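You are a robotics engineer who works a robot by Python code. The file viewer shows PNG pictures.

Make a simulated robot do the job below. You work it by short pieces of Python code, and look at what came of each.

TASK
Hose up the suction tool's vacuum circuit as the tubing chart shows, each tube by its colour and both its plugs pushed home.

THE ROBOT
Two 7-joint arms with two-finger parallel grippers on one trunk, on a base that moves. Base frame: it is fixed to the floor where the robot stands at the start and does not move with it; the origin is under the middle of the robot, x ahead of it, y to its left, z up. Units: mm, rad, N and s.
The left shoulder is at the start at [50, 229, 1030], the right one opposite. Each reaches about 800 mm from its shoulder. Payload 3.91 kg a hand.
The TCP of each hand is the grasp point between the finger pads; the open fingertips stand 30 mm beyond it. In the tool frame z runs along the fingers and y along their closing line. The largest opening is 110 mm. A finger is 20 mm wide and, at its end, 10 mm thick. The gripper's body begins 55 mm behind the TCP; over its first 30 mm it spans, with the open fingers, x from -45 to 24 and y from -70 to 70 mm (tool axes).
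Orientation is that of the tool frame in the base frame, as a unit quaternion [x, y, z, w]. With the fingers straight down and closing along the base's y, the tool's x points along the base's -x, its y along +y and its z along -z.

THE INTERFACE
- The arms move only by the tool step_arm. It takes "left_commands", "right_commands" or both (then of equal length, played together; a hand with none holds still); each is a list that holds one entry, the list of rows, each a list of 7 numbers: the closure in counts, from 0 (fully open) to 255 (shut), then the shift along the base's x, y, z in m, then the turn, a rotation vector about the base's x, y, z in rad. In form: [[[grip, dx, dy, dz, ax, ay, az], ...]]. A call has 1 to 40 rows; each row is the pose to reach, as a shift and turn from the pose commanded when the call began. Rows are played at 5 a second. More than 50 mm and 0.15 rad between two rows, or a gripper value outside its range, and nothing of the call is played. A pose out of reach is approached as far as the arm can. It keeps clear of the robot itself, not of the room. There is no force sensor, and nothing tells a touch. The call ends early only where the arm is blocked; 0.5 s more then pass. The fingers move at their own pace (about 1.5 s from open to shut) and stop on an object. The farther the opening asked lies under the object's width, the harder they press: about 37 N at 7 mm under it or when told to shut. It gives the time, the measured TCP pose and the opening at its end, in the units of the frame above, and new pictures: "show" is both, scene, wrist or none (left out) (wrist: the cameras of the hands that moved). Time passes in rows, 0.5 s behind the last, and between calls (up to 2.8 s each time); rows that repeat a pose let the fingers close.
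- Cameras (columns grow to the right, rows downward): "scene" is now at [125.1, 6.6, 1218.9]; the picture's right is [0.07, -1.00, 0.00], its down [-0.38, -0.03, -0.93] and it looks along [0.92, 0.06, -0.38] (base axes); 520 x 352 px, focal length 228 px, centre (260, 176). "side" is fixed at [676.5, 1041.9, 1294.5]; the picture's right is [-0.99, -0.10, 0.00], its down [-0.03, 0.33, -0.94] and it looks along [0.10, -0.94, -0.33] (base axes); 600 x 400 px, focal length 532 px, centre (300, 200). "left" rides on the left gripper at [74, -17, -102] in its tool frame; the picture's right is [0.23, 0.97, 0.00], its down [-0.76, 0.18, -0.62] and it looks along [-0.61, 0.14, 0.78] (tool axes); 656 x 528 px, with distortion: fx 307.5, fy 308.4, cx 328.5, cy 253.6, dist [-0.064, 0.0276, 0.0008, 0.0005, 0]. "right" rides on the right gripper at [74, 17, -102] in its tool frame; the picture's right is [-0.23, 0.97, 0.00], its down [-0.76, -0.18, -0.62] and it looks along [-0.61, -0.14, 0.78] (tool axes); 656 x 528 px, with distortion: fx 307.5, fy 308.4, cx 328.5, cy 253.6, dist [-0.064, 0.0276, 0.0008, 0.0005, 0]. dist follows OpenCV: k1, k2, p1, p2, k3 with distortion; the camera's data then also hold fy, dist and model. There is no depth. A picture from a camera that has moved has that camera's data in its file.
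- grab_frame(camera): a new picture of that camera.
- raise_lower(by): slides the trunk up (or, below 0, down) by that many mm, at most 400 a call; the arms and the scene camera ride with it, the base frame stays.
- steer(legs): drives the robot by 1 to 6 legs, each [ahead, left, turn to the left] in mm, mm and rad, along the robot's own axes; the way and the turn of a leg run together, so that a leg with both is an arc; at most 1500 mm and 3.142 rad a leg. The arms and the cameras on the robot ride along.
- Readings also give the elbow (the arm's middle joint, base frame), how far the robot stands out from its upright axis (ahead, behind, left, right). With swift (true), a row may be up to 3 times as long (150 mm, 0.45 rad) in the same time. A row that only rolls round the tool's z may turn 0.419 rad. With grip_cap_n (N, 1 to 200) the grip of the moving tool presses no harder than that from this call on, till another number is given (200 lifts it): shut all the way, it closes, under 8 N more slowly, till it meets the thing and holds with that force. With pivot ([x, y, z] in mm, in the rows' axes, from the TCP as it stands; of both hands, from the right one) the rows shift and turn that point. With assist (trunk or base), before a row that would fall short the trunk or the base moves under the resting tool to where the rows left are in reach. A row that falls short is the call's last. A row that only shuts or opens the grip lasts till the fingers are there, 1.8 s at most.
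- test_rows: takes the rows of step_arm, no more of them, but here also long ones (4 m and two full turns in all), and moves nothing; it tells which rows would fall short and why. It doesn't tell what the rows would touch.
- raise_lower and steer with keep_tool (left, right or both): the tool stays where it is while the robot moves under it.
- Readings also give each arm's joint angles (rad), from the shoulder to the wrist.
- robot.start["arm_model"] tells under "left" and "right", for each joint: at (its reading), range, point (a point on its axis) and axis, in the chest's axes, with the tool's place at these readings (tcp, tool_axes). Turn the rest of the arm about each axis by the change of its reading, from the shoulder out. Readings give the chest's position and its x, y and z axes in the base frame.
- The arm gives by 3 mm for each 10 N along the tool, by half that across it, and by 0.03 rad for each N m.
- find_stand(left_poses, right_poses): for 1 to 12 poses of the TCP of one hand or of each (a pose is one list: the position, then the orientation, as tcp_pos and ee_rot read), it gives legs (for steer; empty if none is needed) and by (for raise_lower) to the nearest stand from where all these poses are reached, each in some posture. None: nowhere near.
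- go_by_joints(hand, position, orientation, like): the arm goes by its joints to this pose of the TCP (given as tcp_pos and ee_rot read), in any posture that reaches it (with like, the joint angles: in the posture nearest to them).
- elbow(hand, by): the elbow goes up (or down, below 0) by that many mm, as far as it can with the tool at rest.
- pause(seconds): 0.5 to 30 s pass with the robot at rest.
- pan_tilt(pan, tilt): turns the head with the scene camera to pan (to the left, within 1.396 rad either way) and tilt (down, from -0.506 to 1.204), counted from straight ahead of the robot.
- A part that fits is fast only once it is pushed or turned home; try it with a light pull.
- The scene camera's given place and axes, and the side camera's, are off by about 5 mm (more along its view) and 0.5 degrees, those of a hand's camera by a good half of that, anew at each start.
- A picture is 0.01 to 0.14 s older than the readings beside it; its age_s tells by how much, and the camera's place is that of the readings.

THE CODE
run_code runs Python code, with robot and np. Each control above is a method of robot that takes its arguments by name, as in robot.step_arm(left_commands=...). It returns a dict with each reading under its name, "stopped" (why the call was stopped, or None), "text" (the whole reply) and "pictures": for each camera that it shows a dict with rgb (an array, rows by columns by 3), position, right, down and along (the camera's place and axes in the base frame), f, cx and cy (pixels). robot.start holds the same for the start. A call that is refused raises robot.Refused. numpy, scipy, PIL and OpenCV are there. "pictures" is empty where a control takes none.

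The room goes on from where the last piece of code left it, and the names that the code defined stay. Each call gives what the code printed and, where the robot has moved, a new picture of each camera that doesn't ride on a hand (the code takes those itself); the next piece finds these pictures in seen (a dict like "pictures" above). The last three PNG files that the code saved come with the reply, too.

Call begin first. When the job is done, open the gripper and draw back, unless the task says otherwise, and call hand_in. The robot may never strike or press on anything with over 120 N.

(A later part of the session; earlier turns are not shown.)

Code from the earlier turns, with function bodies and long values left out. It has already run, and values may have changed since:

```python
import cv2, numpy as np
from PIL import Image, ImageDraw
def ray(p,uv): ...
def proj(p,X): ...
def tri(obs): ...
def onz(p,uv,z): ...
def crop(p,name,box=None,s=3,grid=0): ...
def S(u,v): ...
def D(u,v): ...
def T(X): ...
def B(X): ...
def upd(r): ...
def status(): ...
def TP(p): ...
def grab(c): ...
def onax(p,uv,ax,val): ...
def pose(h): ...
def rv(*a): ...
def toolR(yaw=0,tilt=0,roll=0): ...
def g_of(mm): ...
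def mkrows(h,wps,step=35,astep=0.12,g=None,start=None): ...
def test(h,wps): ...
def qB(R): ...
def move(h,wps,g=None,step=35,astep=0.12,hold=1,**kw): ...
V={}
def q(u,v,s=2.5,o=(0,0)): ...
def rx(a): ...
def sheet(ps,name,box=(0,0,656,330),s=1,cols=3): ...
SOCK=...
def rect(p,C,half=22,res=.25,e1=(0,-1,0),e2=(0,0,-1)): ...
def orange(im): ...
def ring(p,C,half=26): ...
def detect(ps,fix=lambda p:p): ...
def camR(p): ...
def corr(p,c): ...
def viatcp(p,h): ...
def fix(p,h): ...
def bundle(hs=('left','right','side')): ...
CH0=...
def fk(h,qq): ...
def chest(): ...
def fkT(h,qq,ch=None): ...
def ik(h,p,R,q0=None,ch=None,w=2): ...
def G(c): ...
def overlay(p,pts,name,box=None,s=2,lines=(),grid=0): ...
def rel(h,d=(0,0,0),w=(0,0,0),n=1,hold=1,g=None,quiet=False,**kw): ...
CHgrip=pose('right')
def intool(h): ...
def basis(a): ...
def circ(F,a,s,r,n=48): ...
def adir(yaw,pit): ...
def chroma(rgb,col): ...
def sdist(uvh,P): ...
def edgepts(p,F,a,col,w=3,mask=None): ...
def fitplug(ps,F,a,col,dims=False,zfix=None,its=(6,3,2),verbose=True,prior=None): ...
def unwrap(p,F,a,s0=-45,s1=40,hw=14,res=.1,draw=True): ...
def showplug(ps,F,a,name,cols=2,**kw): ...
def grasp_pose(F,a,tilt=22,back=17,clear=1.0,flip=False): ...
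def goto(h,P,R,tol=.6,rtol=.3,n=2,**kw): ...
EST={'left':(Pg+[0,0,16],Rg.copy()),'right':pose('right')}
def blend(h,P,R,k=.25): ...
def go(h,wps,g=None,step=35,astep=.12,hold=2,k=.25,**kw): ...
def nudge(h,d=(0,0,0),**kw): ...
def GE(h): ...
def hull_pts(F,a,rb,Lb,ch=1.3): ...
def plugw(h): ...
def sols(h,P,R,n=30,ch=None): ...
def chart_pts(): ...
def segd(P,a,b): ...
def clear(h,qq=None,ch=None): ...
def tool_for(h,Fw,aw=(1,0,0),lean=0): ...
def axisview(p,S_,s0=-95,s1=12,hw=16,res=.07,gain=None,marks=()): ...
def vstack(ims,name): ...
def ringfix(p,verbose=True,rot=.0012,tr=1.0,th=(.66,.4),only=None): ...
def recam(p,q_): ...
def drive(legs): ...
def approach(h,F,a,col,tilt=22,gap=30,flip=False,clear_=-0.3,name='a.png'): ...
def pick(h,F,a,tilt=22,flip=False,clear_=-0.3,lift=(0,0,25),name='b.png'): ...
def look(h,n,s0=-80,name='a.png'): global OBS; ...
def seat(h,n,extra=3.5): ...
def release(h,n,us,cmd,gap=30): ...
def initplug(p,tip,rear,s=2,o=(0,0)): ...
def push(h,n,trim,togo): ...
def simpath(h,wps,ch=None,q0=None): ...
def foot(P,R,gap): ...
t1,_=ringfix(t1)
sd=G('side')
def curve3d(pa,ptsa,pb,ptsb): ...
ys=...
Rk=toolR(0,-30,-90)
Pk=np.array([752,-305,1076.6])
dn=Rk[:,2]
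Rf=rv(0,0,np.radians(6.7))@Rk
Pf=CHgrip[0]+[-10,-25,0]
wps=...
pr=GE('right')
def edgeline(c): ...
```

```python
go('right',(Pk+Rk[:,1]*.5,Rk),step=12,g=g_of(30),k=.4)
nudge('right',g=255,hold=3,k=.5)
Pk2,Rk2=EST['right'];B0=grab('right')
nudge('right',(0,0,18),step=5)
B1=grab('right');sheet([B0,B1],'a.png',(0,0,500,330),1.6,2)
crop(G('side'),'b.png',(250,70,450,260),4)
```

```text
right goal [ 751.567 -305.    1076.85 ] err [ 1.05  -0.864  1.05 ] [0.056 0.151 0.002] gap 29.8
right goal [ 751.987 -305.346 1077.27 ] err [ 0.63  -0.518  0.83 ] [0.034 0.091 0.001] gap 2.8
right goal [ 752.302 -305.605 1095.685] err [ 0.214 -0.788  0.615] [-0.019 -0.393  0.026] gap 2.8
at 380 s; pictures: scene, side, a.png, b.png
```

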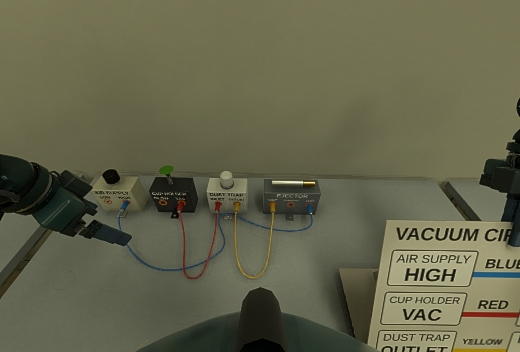

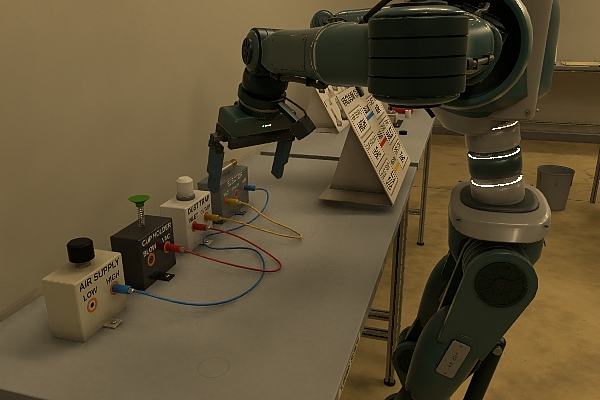

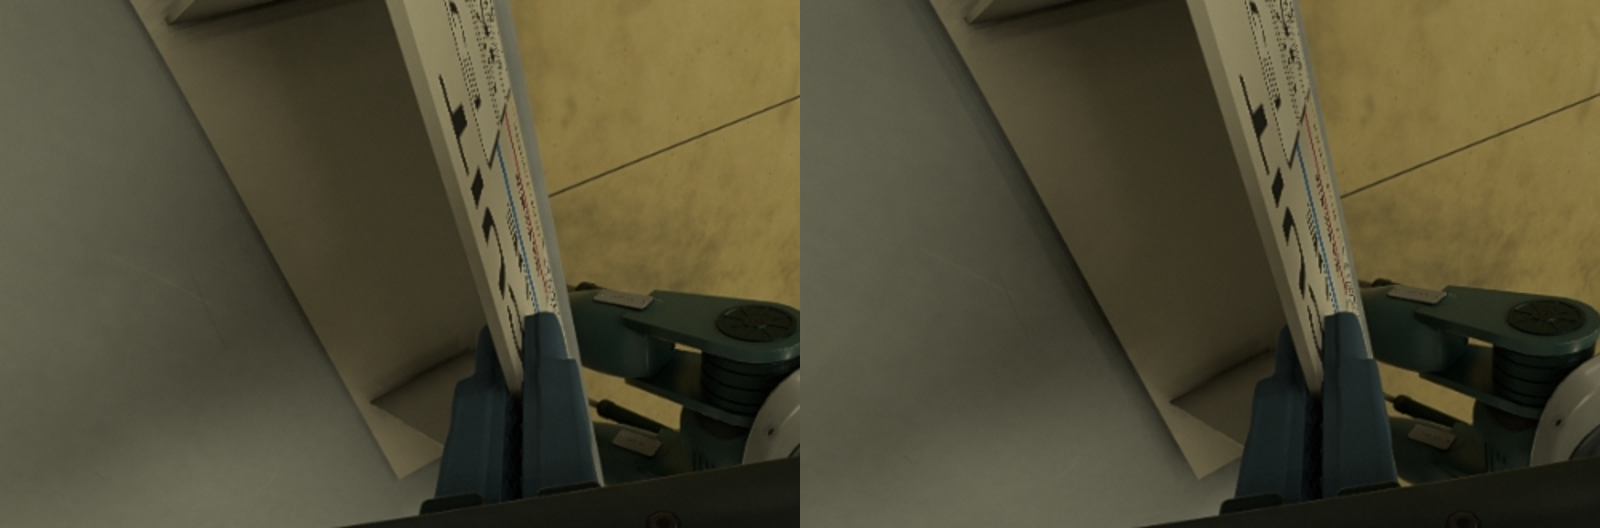

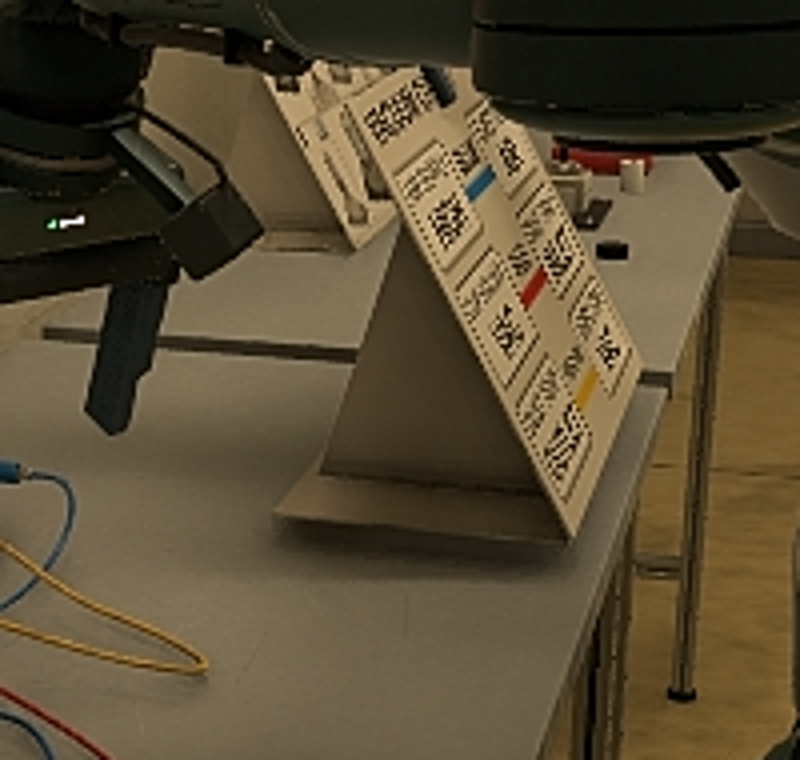

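```python
Rn=rv(0,0,np.radians(6.7))@EST['right'][1];Pf=np.array([865.2,-105.5,Pk2[2]])
go('right',[(Pk2+[50,70,18],Rn),(Pf+[-3,-45,18],Rn)],step=12)
go('right',(Pf+[-3,-45,2.0],Rn),step=5)
crop(G('side'),'b.png',(180,150,380,290),6);crop(G('left'),'a.png',(0,0,656,330),2)
```

```text
right goal [ 862.2   -150.5   1095.685] err [-0.972  0.901 -0.985] [ 0.11  -0.387 -0.065] gap 2.8
right goal [ 862.2   -150.5   1079.685] err [ 1.18  -0.208  1.015] [ 0.11  -0.387 -0.065] gap 2.8
at 385 s; pictures: scene, side, b.png, a.png
```

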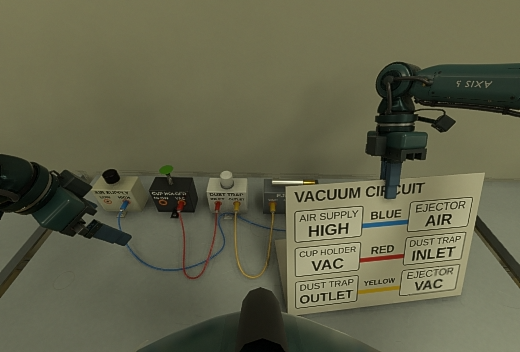

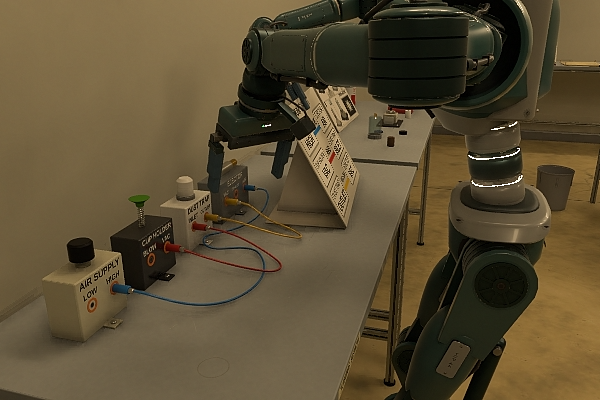

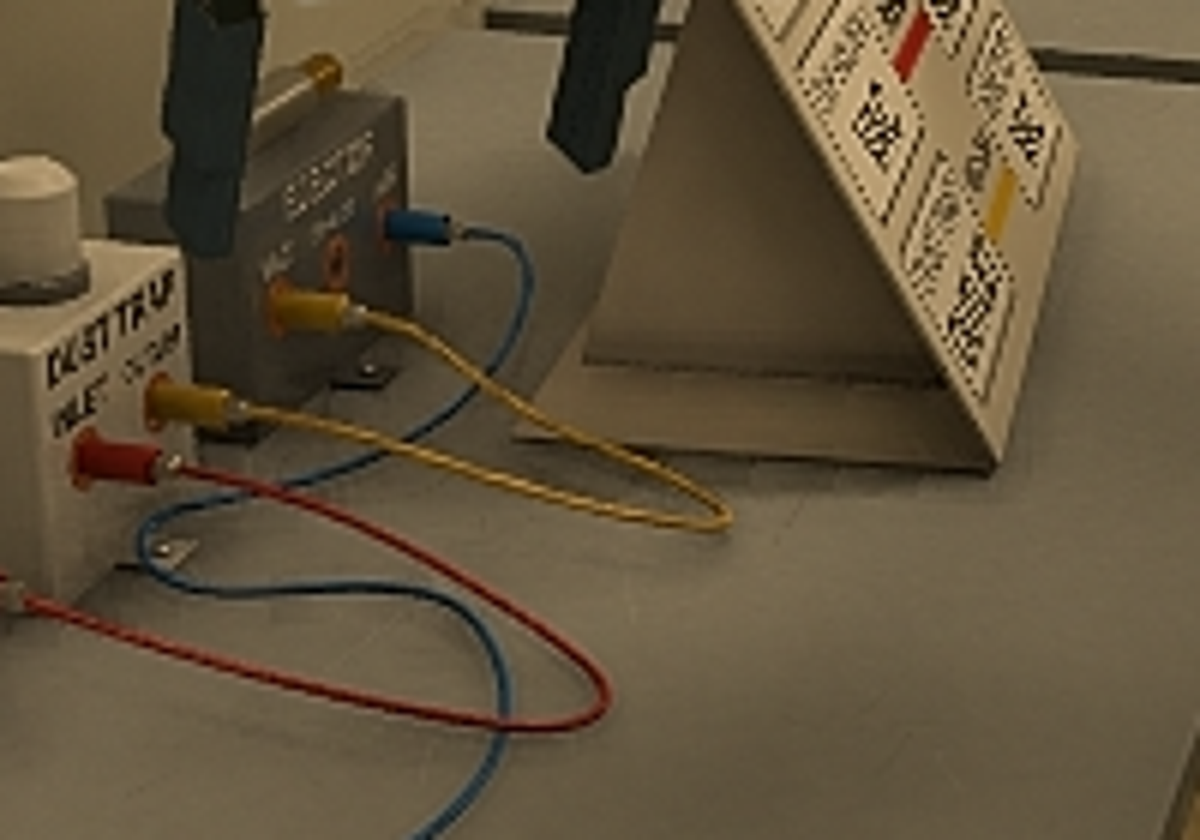

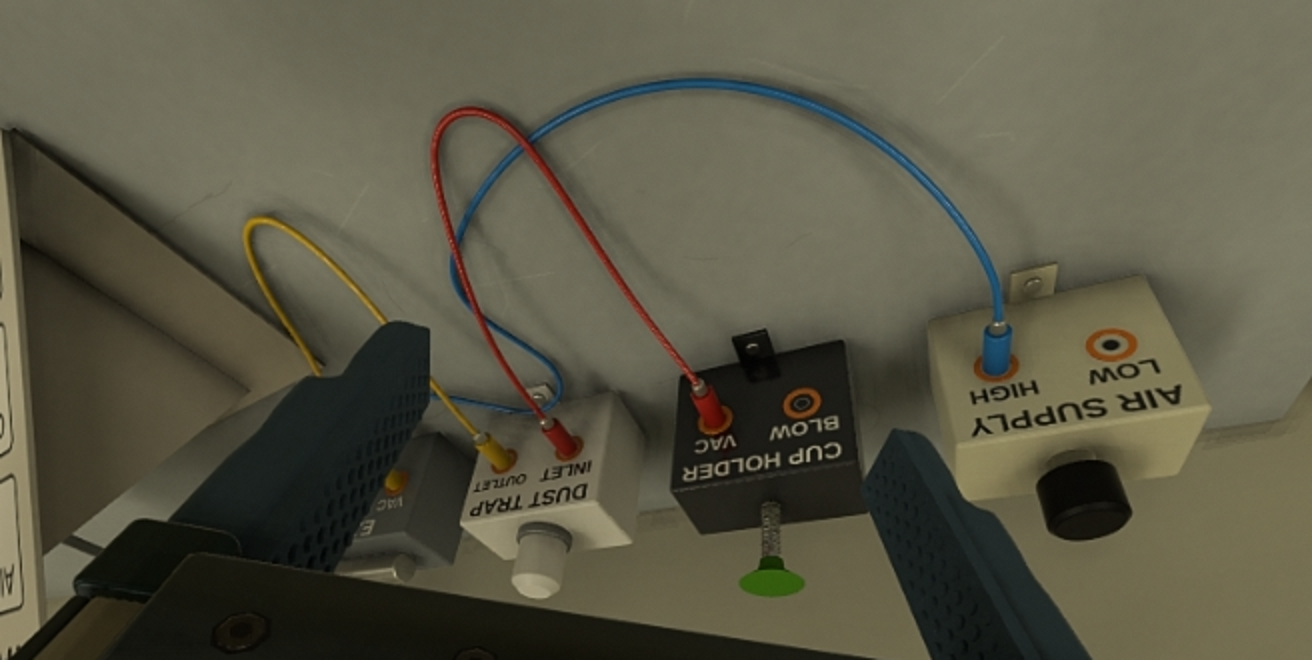

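```python
go('right',(Pf+[-3,-45,-.3],Rn),step=2,k=0)
go('right',(Pf+[0,0,-.3],Rn),step=3,k=0)
crop(G('side'),'b.png',(180,150,380,290),6);crop(G('left'),'a.png',(0,30,330,300),4)
B2=grab('right');sheet([B0,B2],'c.png',(0,0,500,330),1.6,2)
```

```text
right goal [ 862.2   -150.5   1077.385] err [ 1.139 -0.521 -0.685] [ 0.186  0.143 -0.108] gap 2.8
right goal [ 865.2   -105.5   1077.385] err [ 0.576 -0.524 -0.185] [-0.01   0.012  0.035] gap 2.8
at 389 s; pictures: scene, side, b.png, a.png, c.png
```

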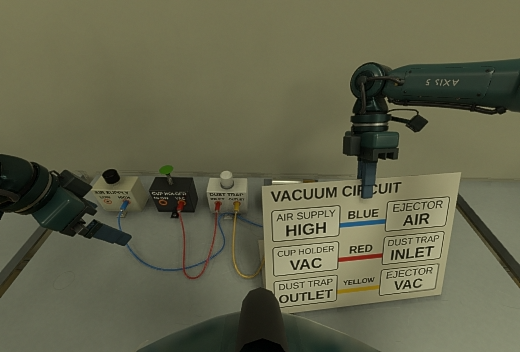

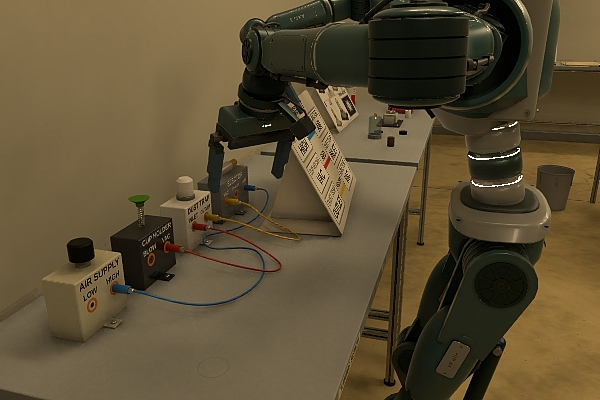

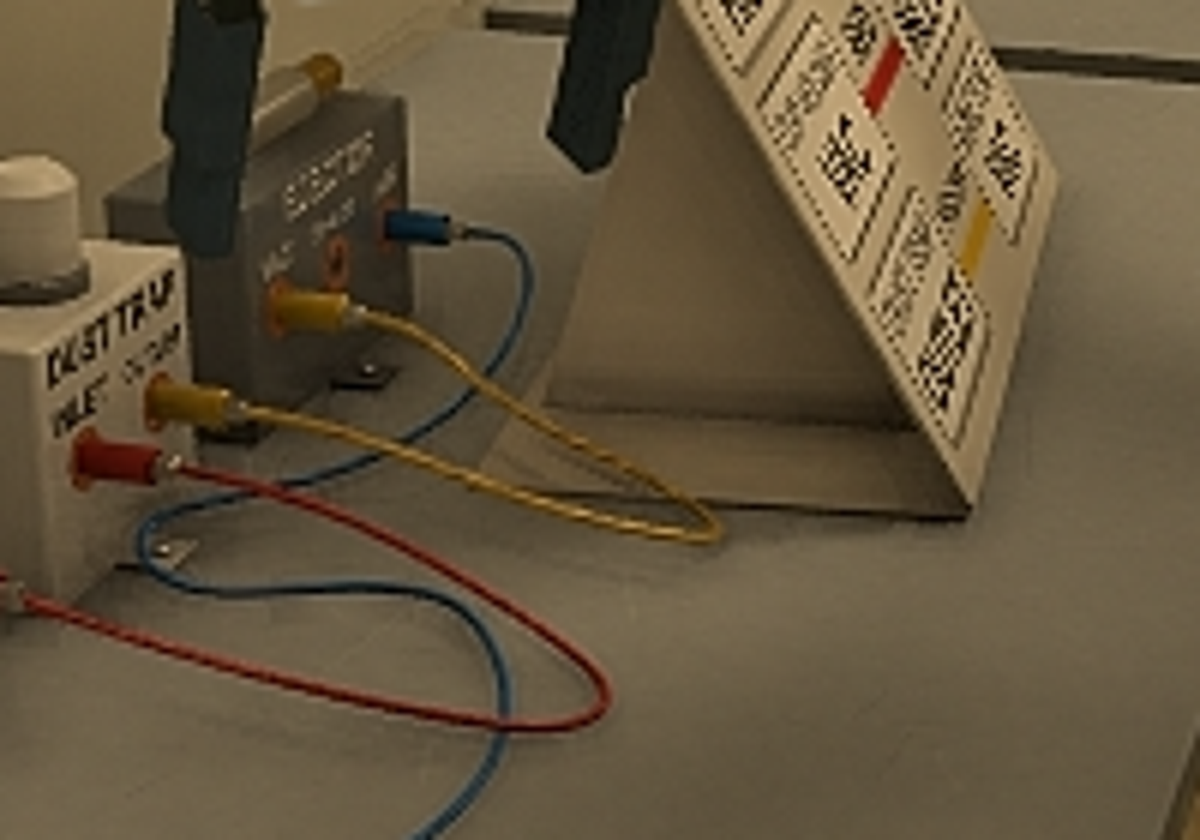

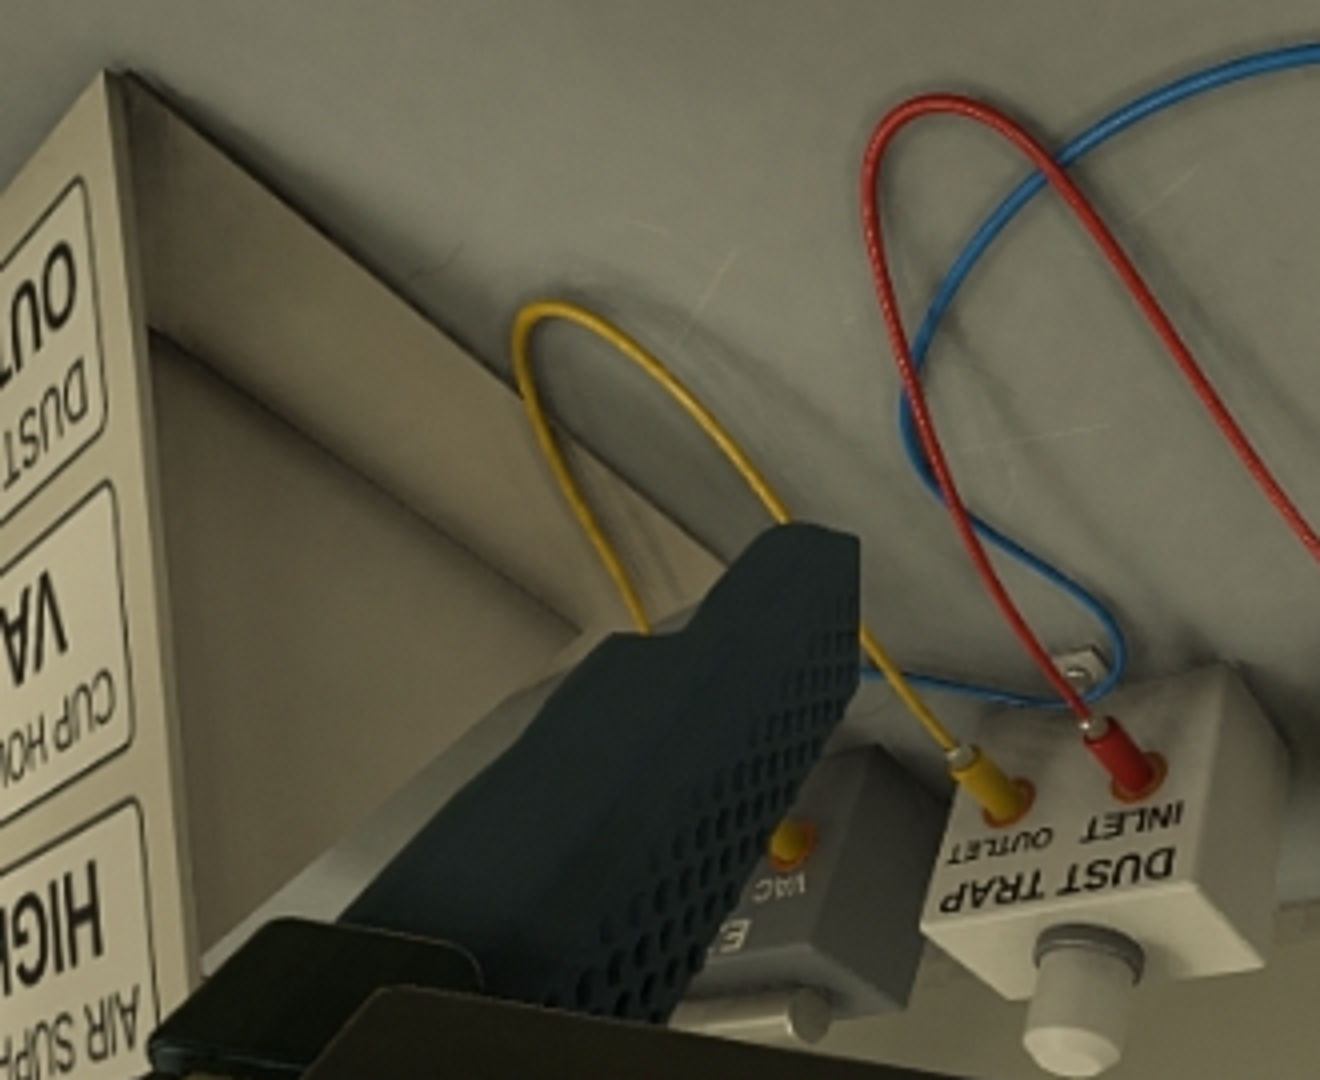

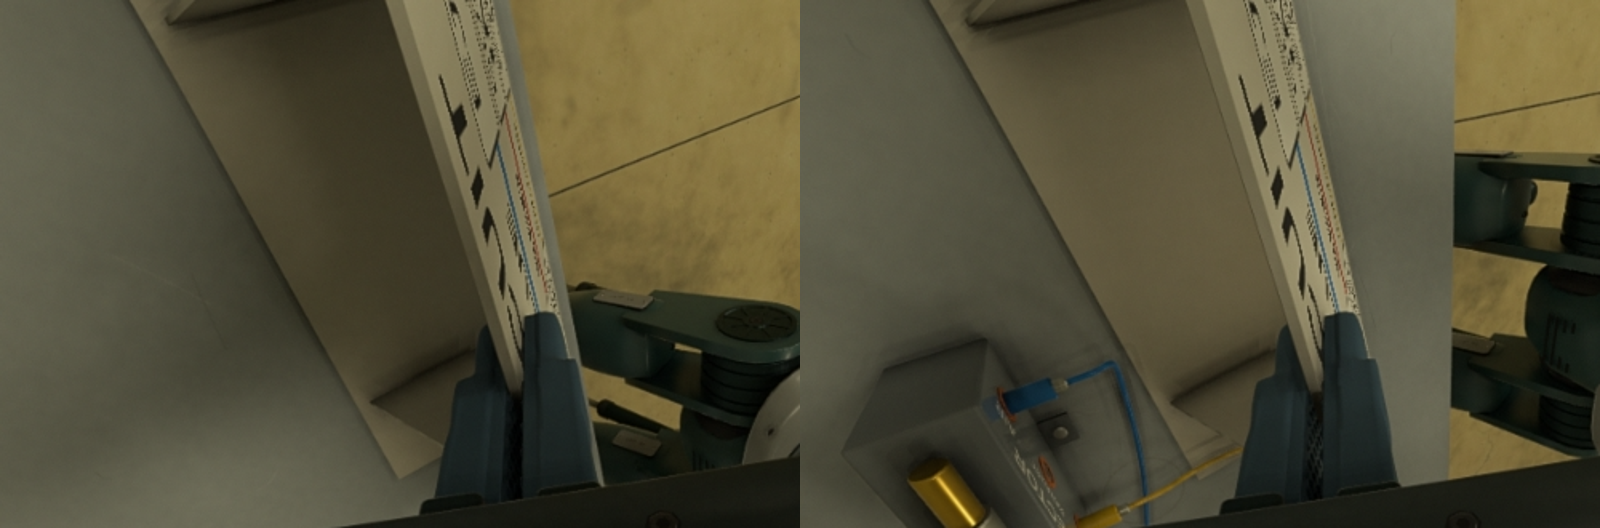

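```python
nudge('right',(0,0,-.7),k=0,hold=1)
nudge('right',g=g_of(40),hold=1)
P,R=EST['right'];go('right',(P-R[:,2]*65,R),step=15)
vr=G('right')
go('right',((850,-150,1250),toolR(90,0)),step=25,g=0)
# final look with the left camera
go('left',((850,330,1040),toolR(-35,10)),step=25);f1,_=ringfix(G('left'),only=['LOW','BLOW','EXH'])
go('left',((880,430,980),toolR(-5,15)),step=25);f2,_=ringfix(G('left'),only=['LOW','BLOW','EXH'])
vr,_=ringfix(vr,only=['LOW','BLOW','EXH'])
crop(f1,'a.png',(0,0,656,330),2.3,50);crop(vr,'b.png',(0,0,656,330),2,50)
sd=G('side')
ims=[axisview(p,SOCK[n],-45,8,13,.1) for p,n in[(f2,'HIGH'),(f2,'cVAC'),(f1,'INLET'),(f1,'OUTLET'),(vr,'eVAC'),(vr,'AIR')]]
w,h=ims[0].size;out=Image.new('RGB',(w*3,h*2))
for i,im in enumerate(ims): out.paste(im,(w*(i%3),h*(i//3)))
out.save('c.png')
```

```text
right goal [ 865.2   -105.5   1076.685] err [ 0.576 -0.524  0.515] [ 0.144  0.036 -0.007] gap 2.8
right goal [ 865.2   -105.5   1076.685] err [-0.207 -0.167  0.015] [ 0.007  0.273 -0.065] gap 39.7
right goal [ 897.505 -101.789 1132.938] err [ 0.031  1.65  -0.338] [ 0.143 -0.033  0.009] gap 39.7
right goal [ 850. -150. 1250.] err [-0.799 -0.619 -0.1  ] [-0.219 -0.265  0.068] gap 109.9
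left goal [ 850.  330. 1040.] err [ 0.222  0.259 -0.7  ] [-0.238 -0.04   0.04 ] gap 109.6
rings ['BLOW'] cam shift [0.017 1.184 0.153] rot [ 0.025 -0.003  0.021] rms 0.02
left goal [880. 430. 980.] err [1.171 0.736 0.6  ] [ 0.149 -0.301  0.054] gap 109.6
rings ['BLOW'] cam shift [-0.505  0.19  -0.551] rot [0.004 0.017 0.002] rms 0.01
no rings
at 398 s; pictures: scene, side, a.png, b.png, c.png
```

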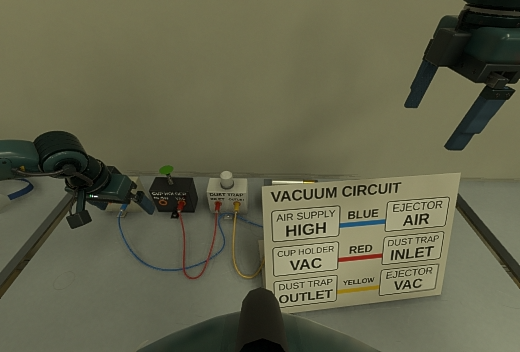

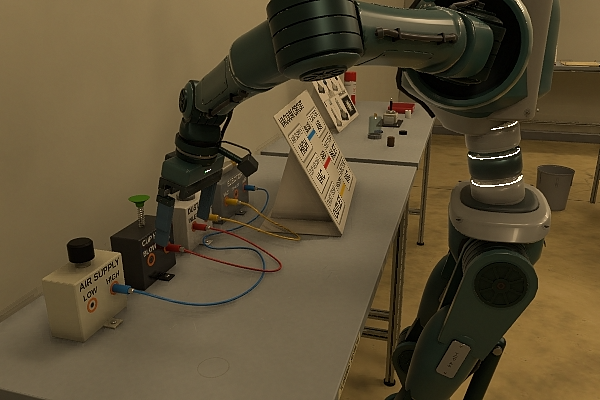

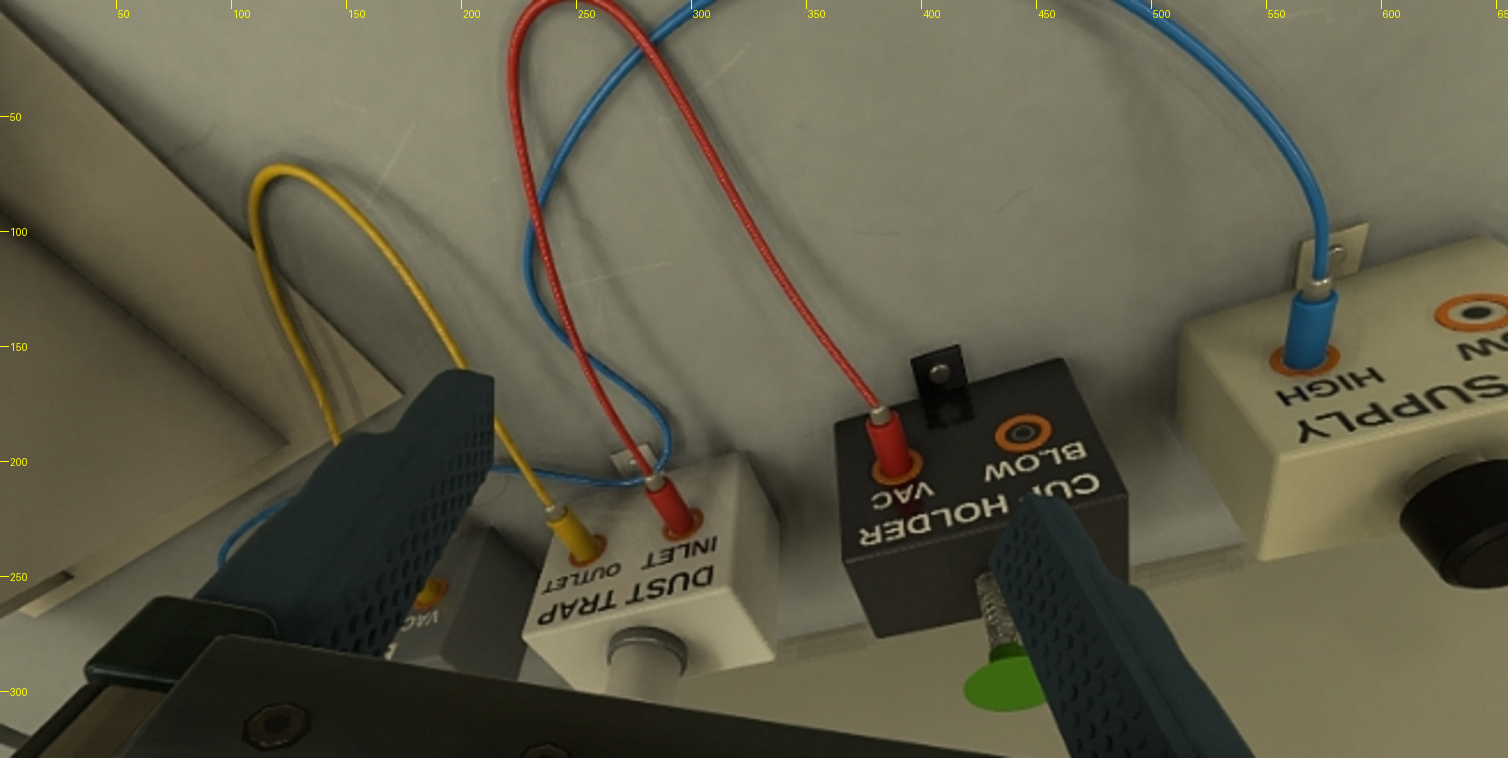

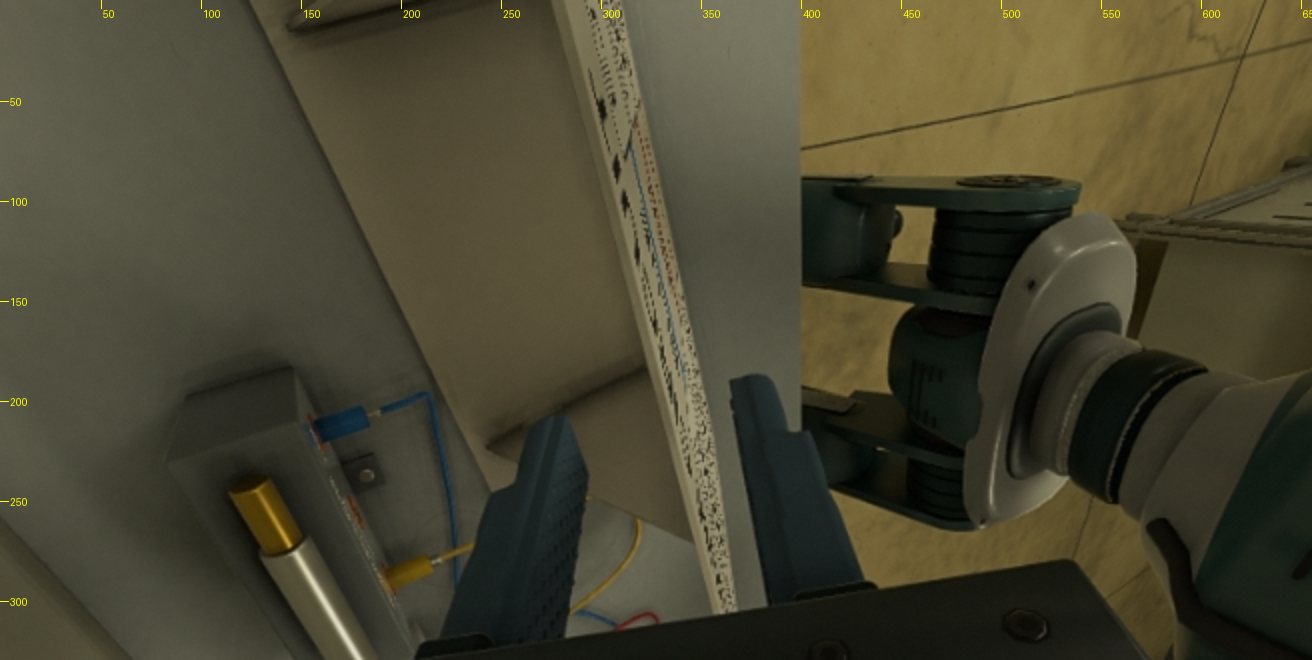

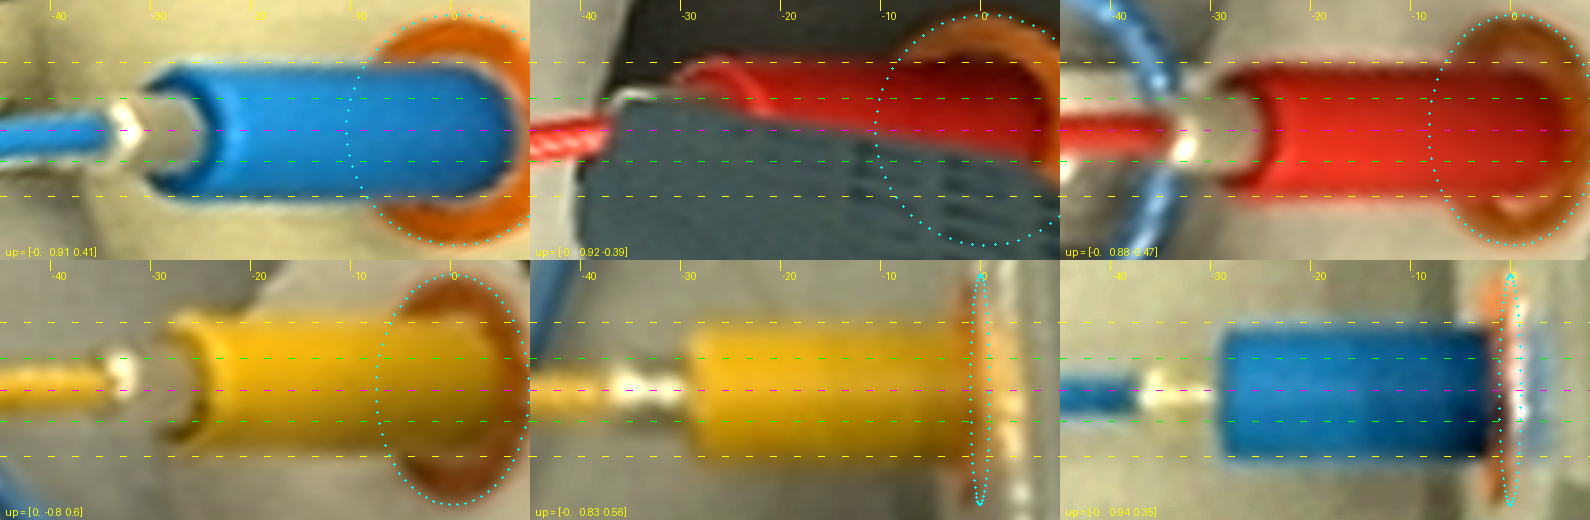

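```python
print('plate back-left now',onz(f1,q(403,395,2.3),823),'was (895.1,136.0); back-right',onz(f1,q(35,618,2.3),823))
go('left',[((820,430,1100),toolR(0,15)),((720,430,1230),toolR(0,5))],step=30)
go('right',((760,-150,1270),toolR(90,0)),step=30)
drive([[-150,60,0]])
upd(robot.pause(seconds=3))
sd=G('side');sheet([fix(V['d1'],'side'),sd],'a.png',(20,70,400,390),2.2,2)
print('TL',onz(sd,(274,119),1081),'was',CH0['TL'])
crop(G('scene'),'b.png',(100,100,460,280),4)
```

```text
plate back-left now [885.096 110.562 823.   ] was (895.1,136.0); back-right [ 936.592 -307.673  823.   ]
left goal [ 720.  430. 1230.] err [ 0.29  -0.261 -2.3  ] [ 0.     0.276 -0.118] gap 109.6
right goal [ 760. -150. 1270.] err [-0.023  1.348 -2.3  ] [-0.219 -0.265  0.068] gap 109.9
t 403.7 base(table) [278.147 166.692] 0.001 chest z 1245.7 out [406.0, 295.0, 594.0, 556.0]
left tcp [ 574.34   490.132 1228.2  ] gap 109.6 elbow [ 376.783  697.161 1297.7  ] q [2.429, 1.391, -1.806, 2.232, -1.124, 1.894, -2.248]
right tcp [ 614.876  -91.048 1267.5  ] gap 109.9 elbow [ 442.152 -323.995 1376.2  ] q [2.482, 1.051, -1.894, 2.028, -0.969, 1.812, 2.552]
TL [ 834.777  128.739 1081.   ] was [ 855.4  130.7 1081. ]
at 407 s; pictures: scene, side, a.png, b.png
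```

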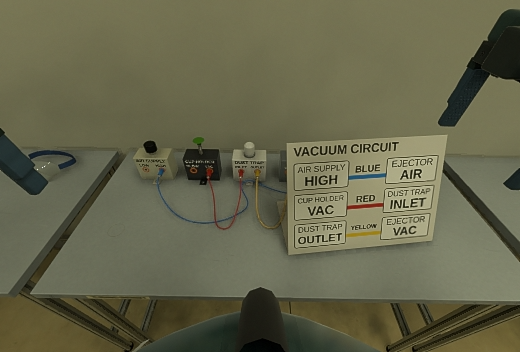

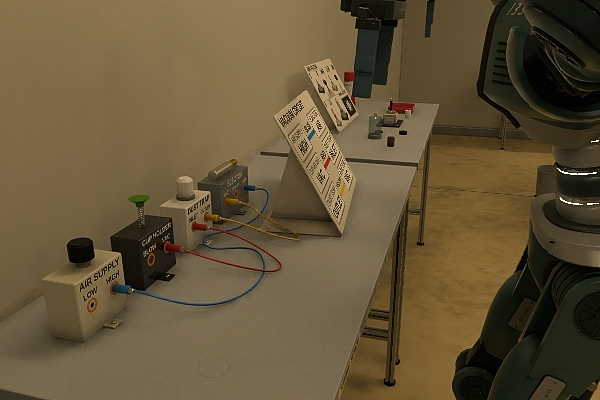

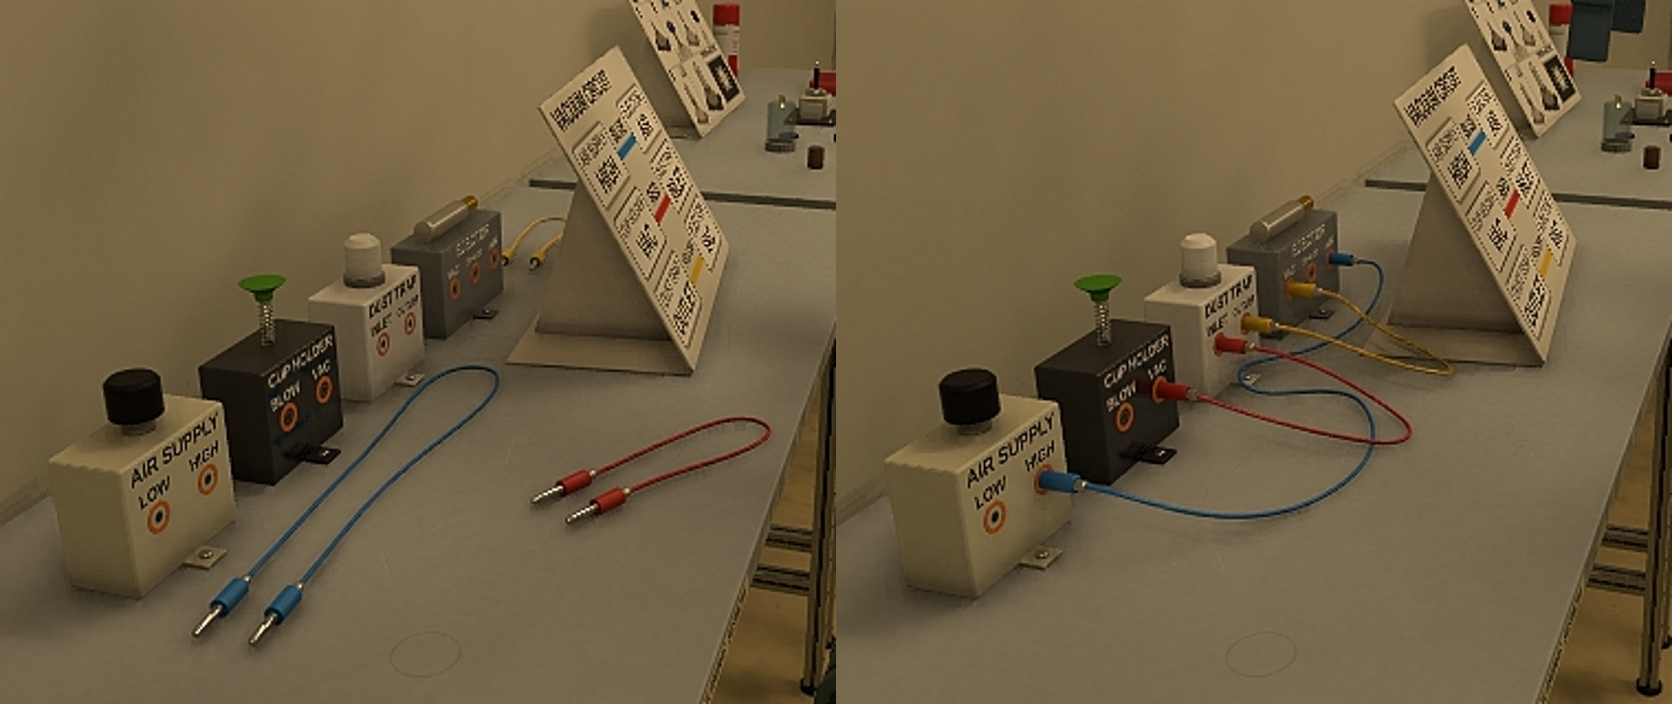

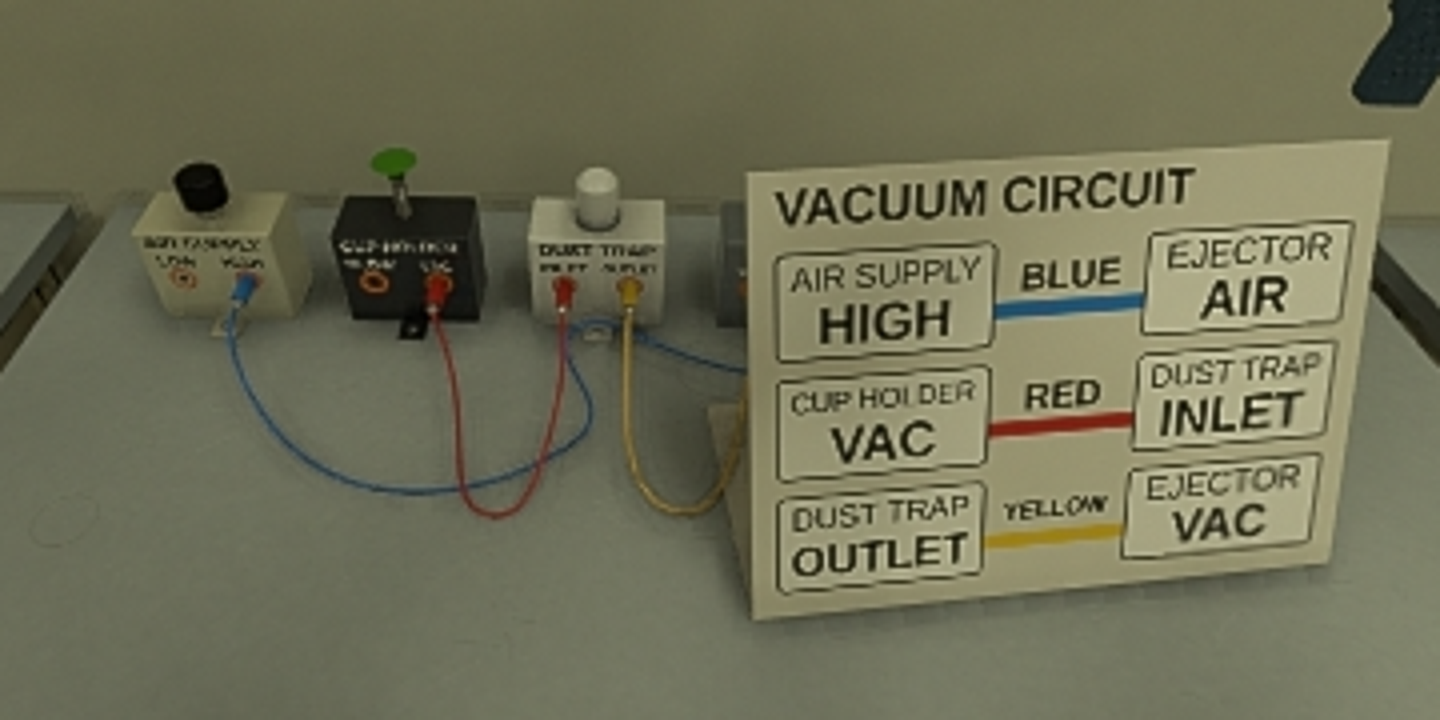

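Request:
hand_in()

```text
Handed in.
```

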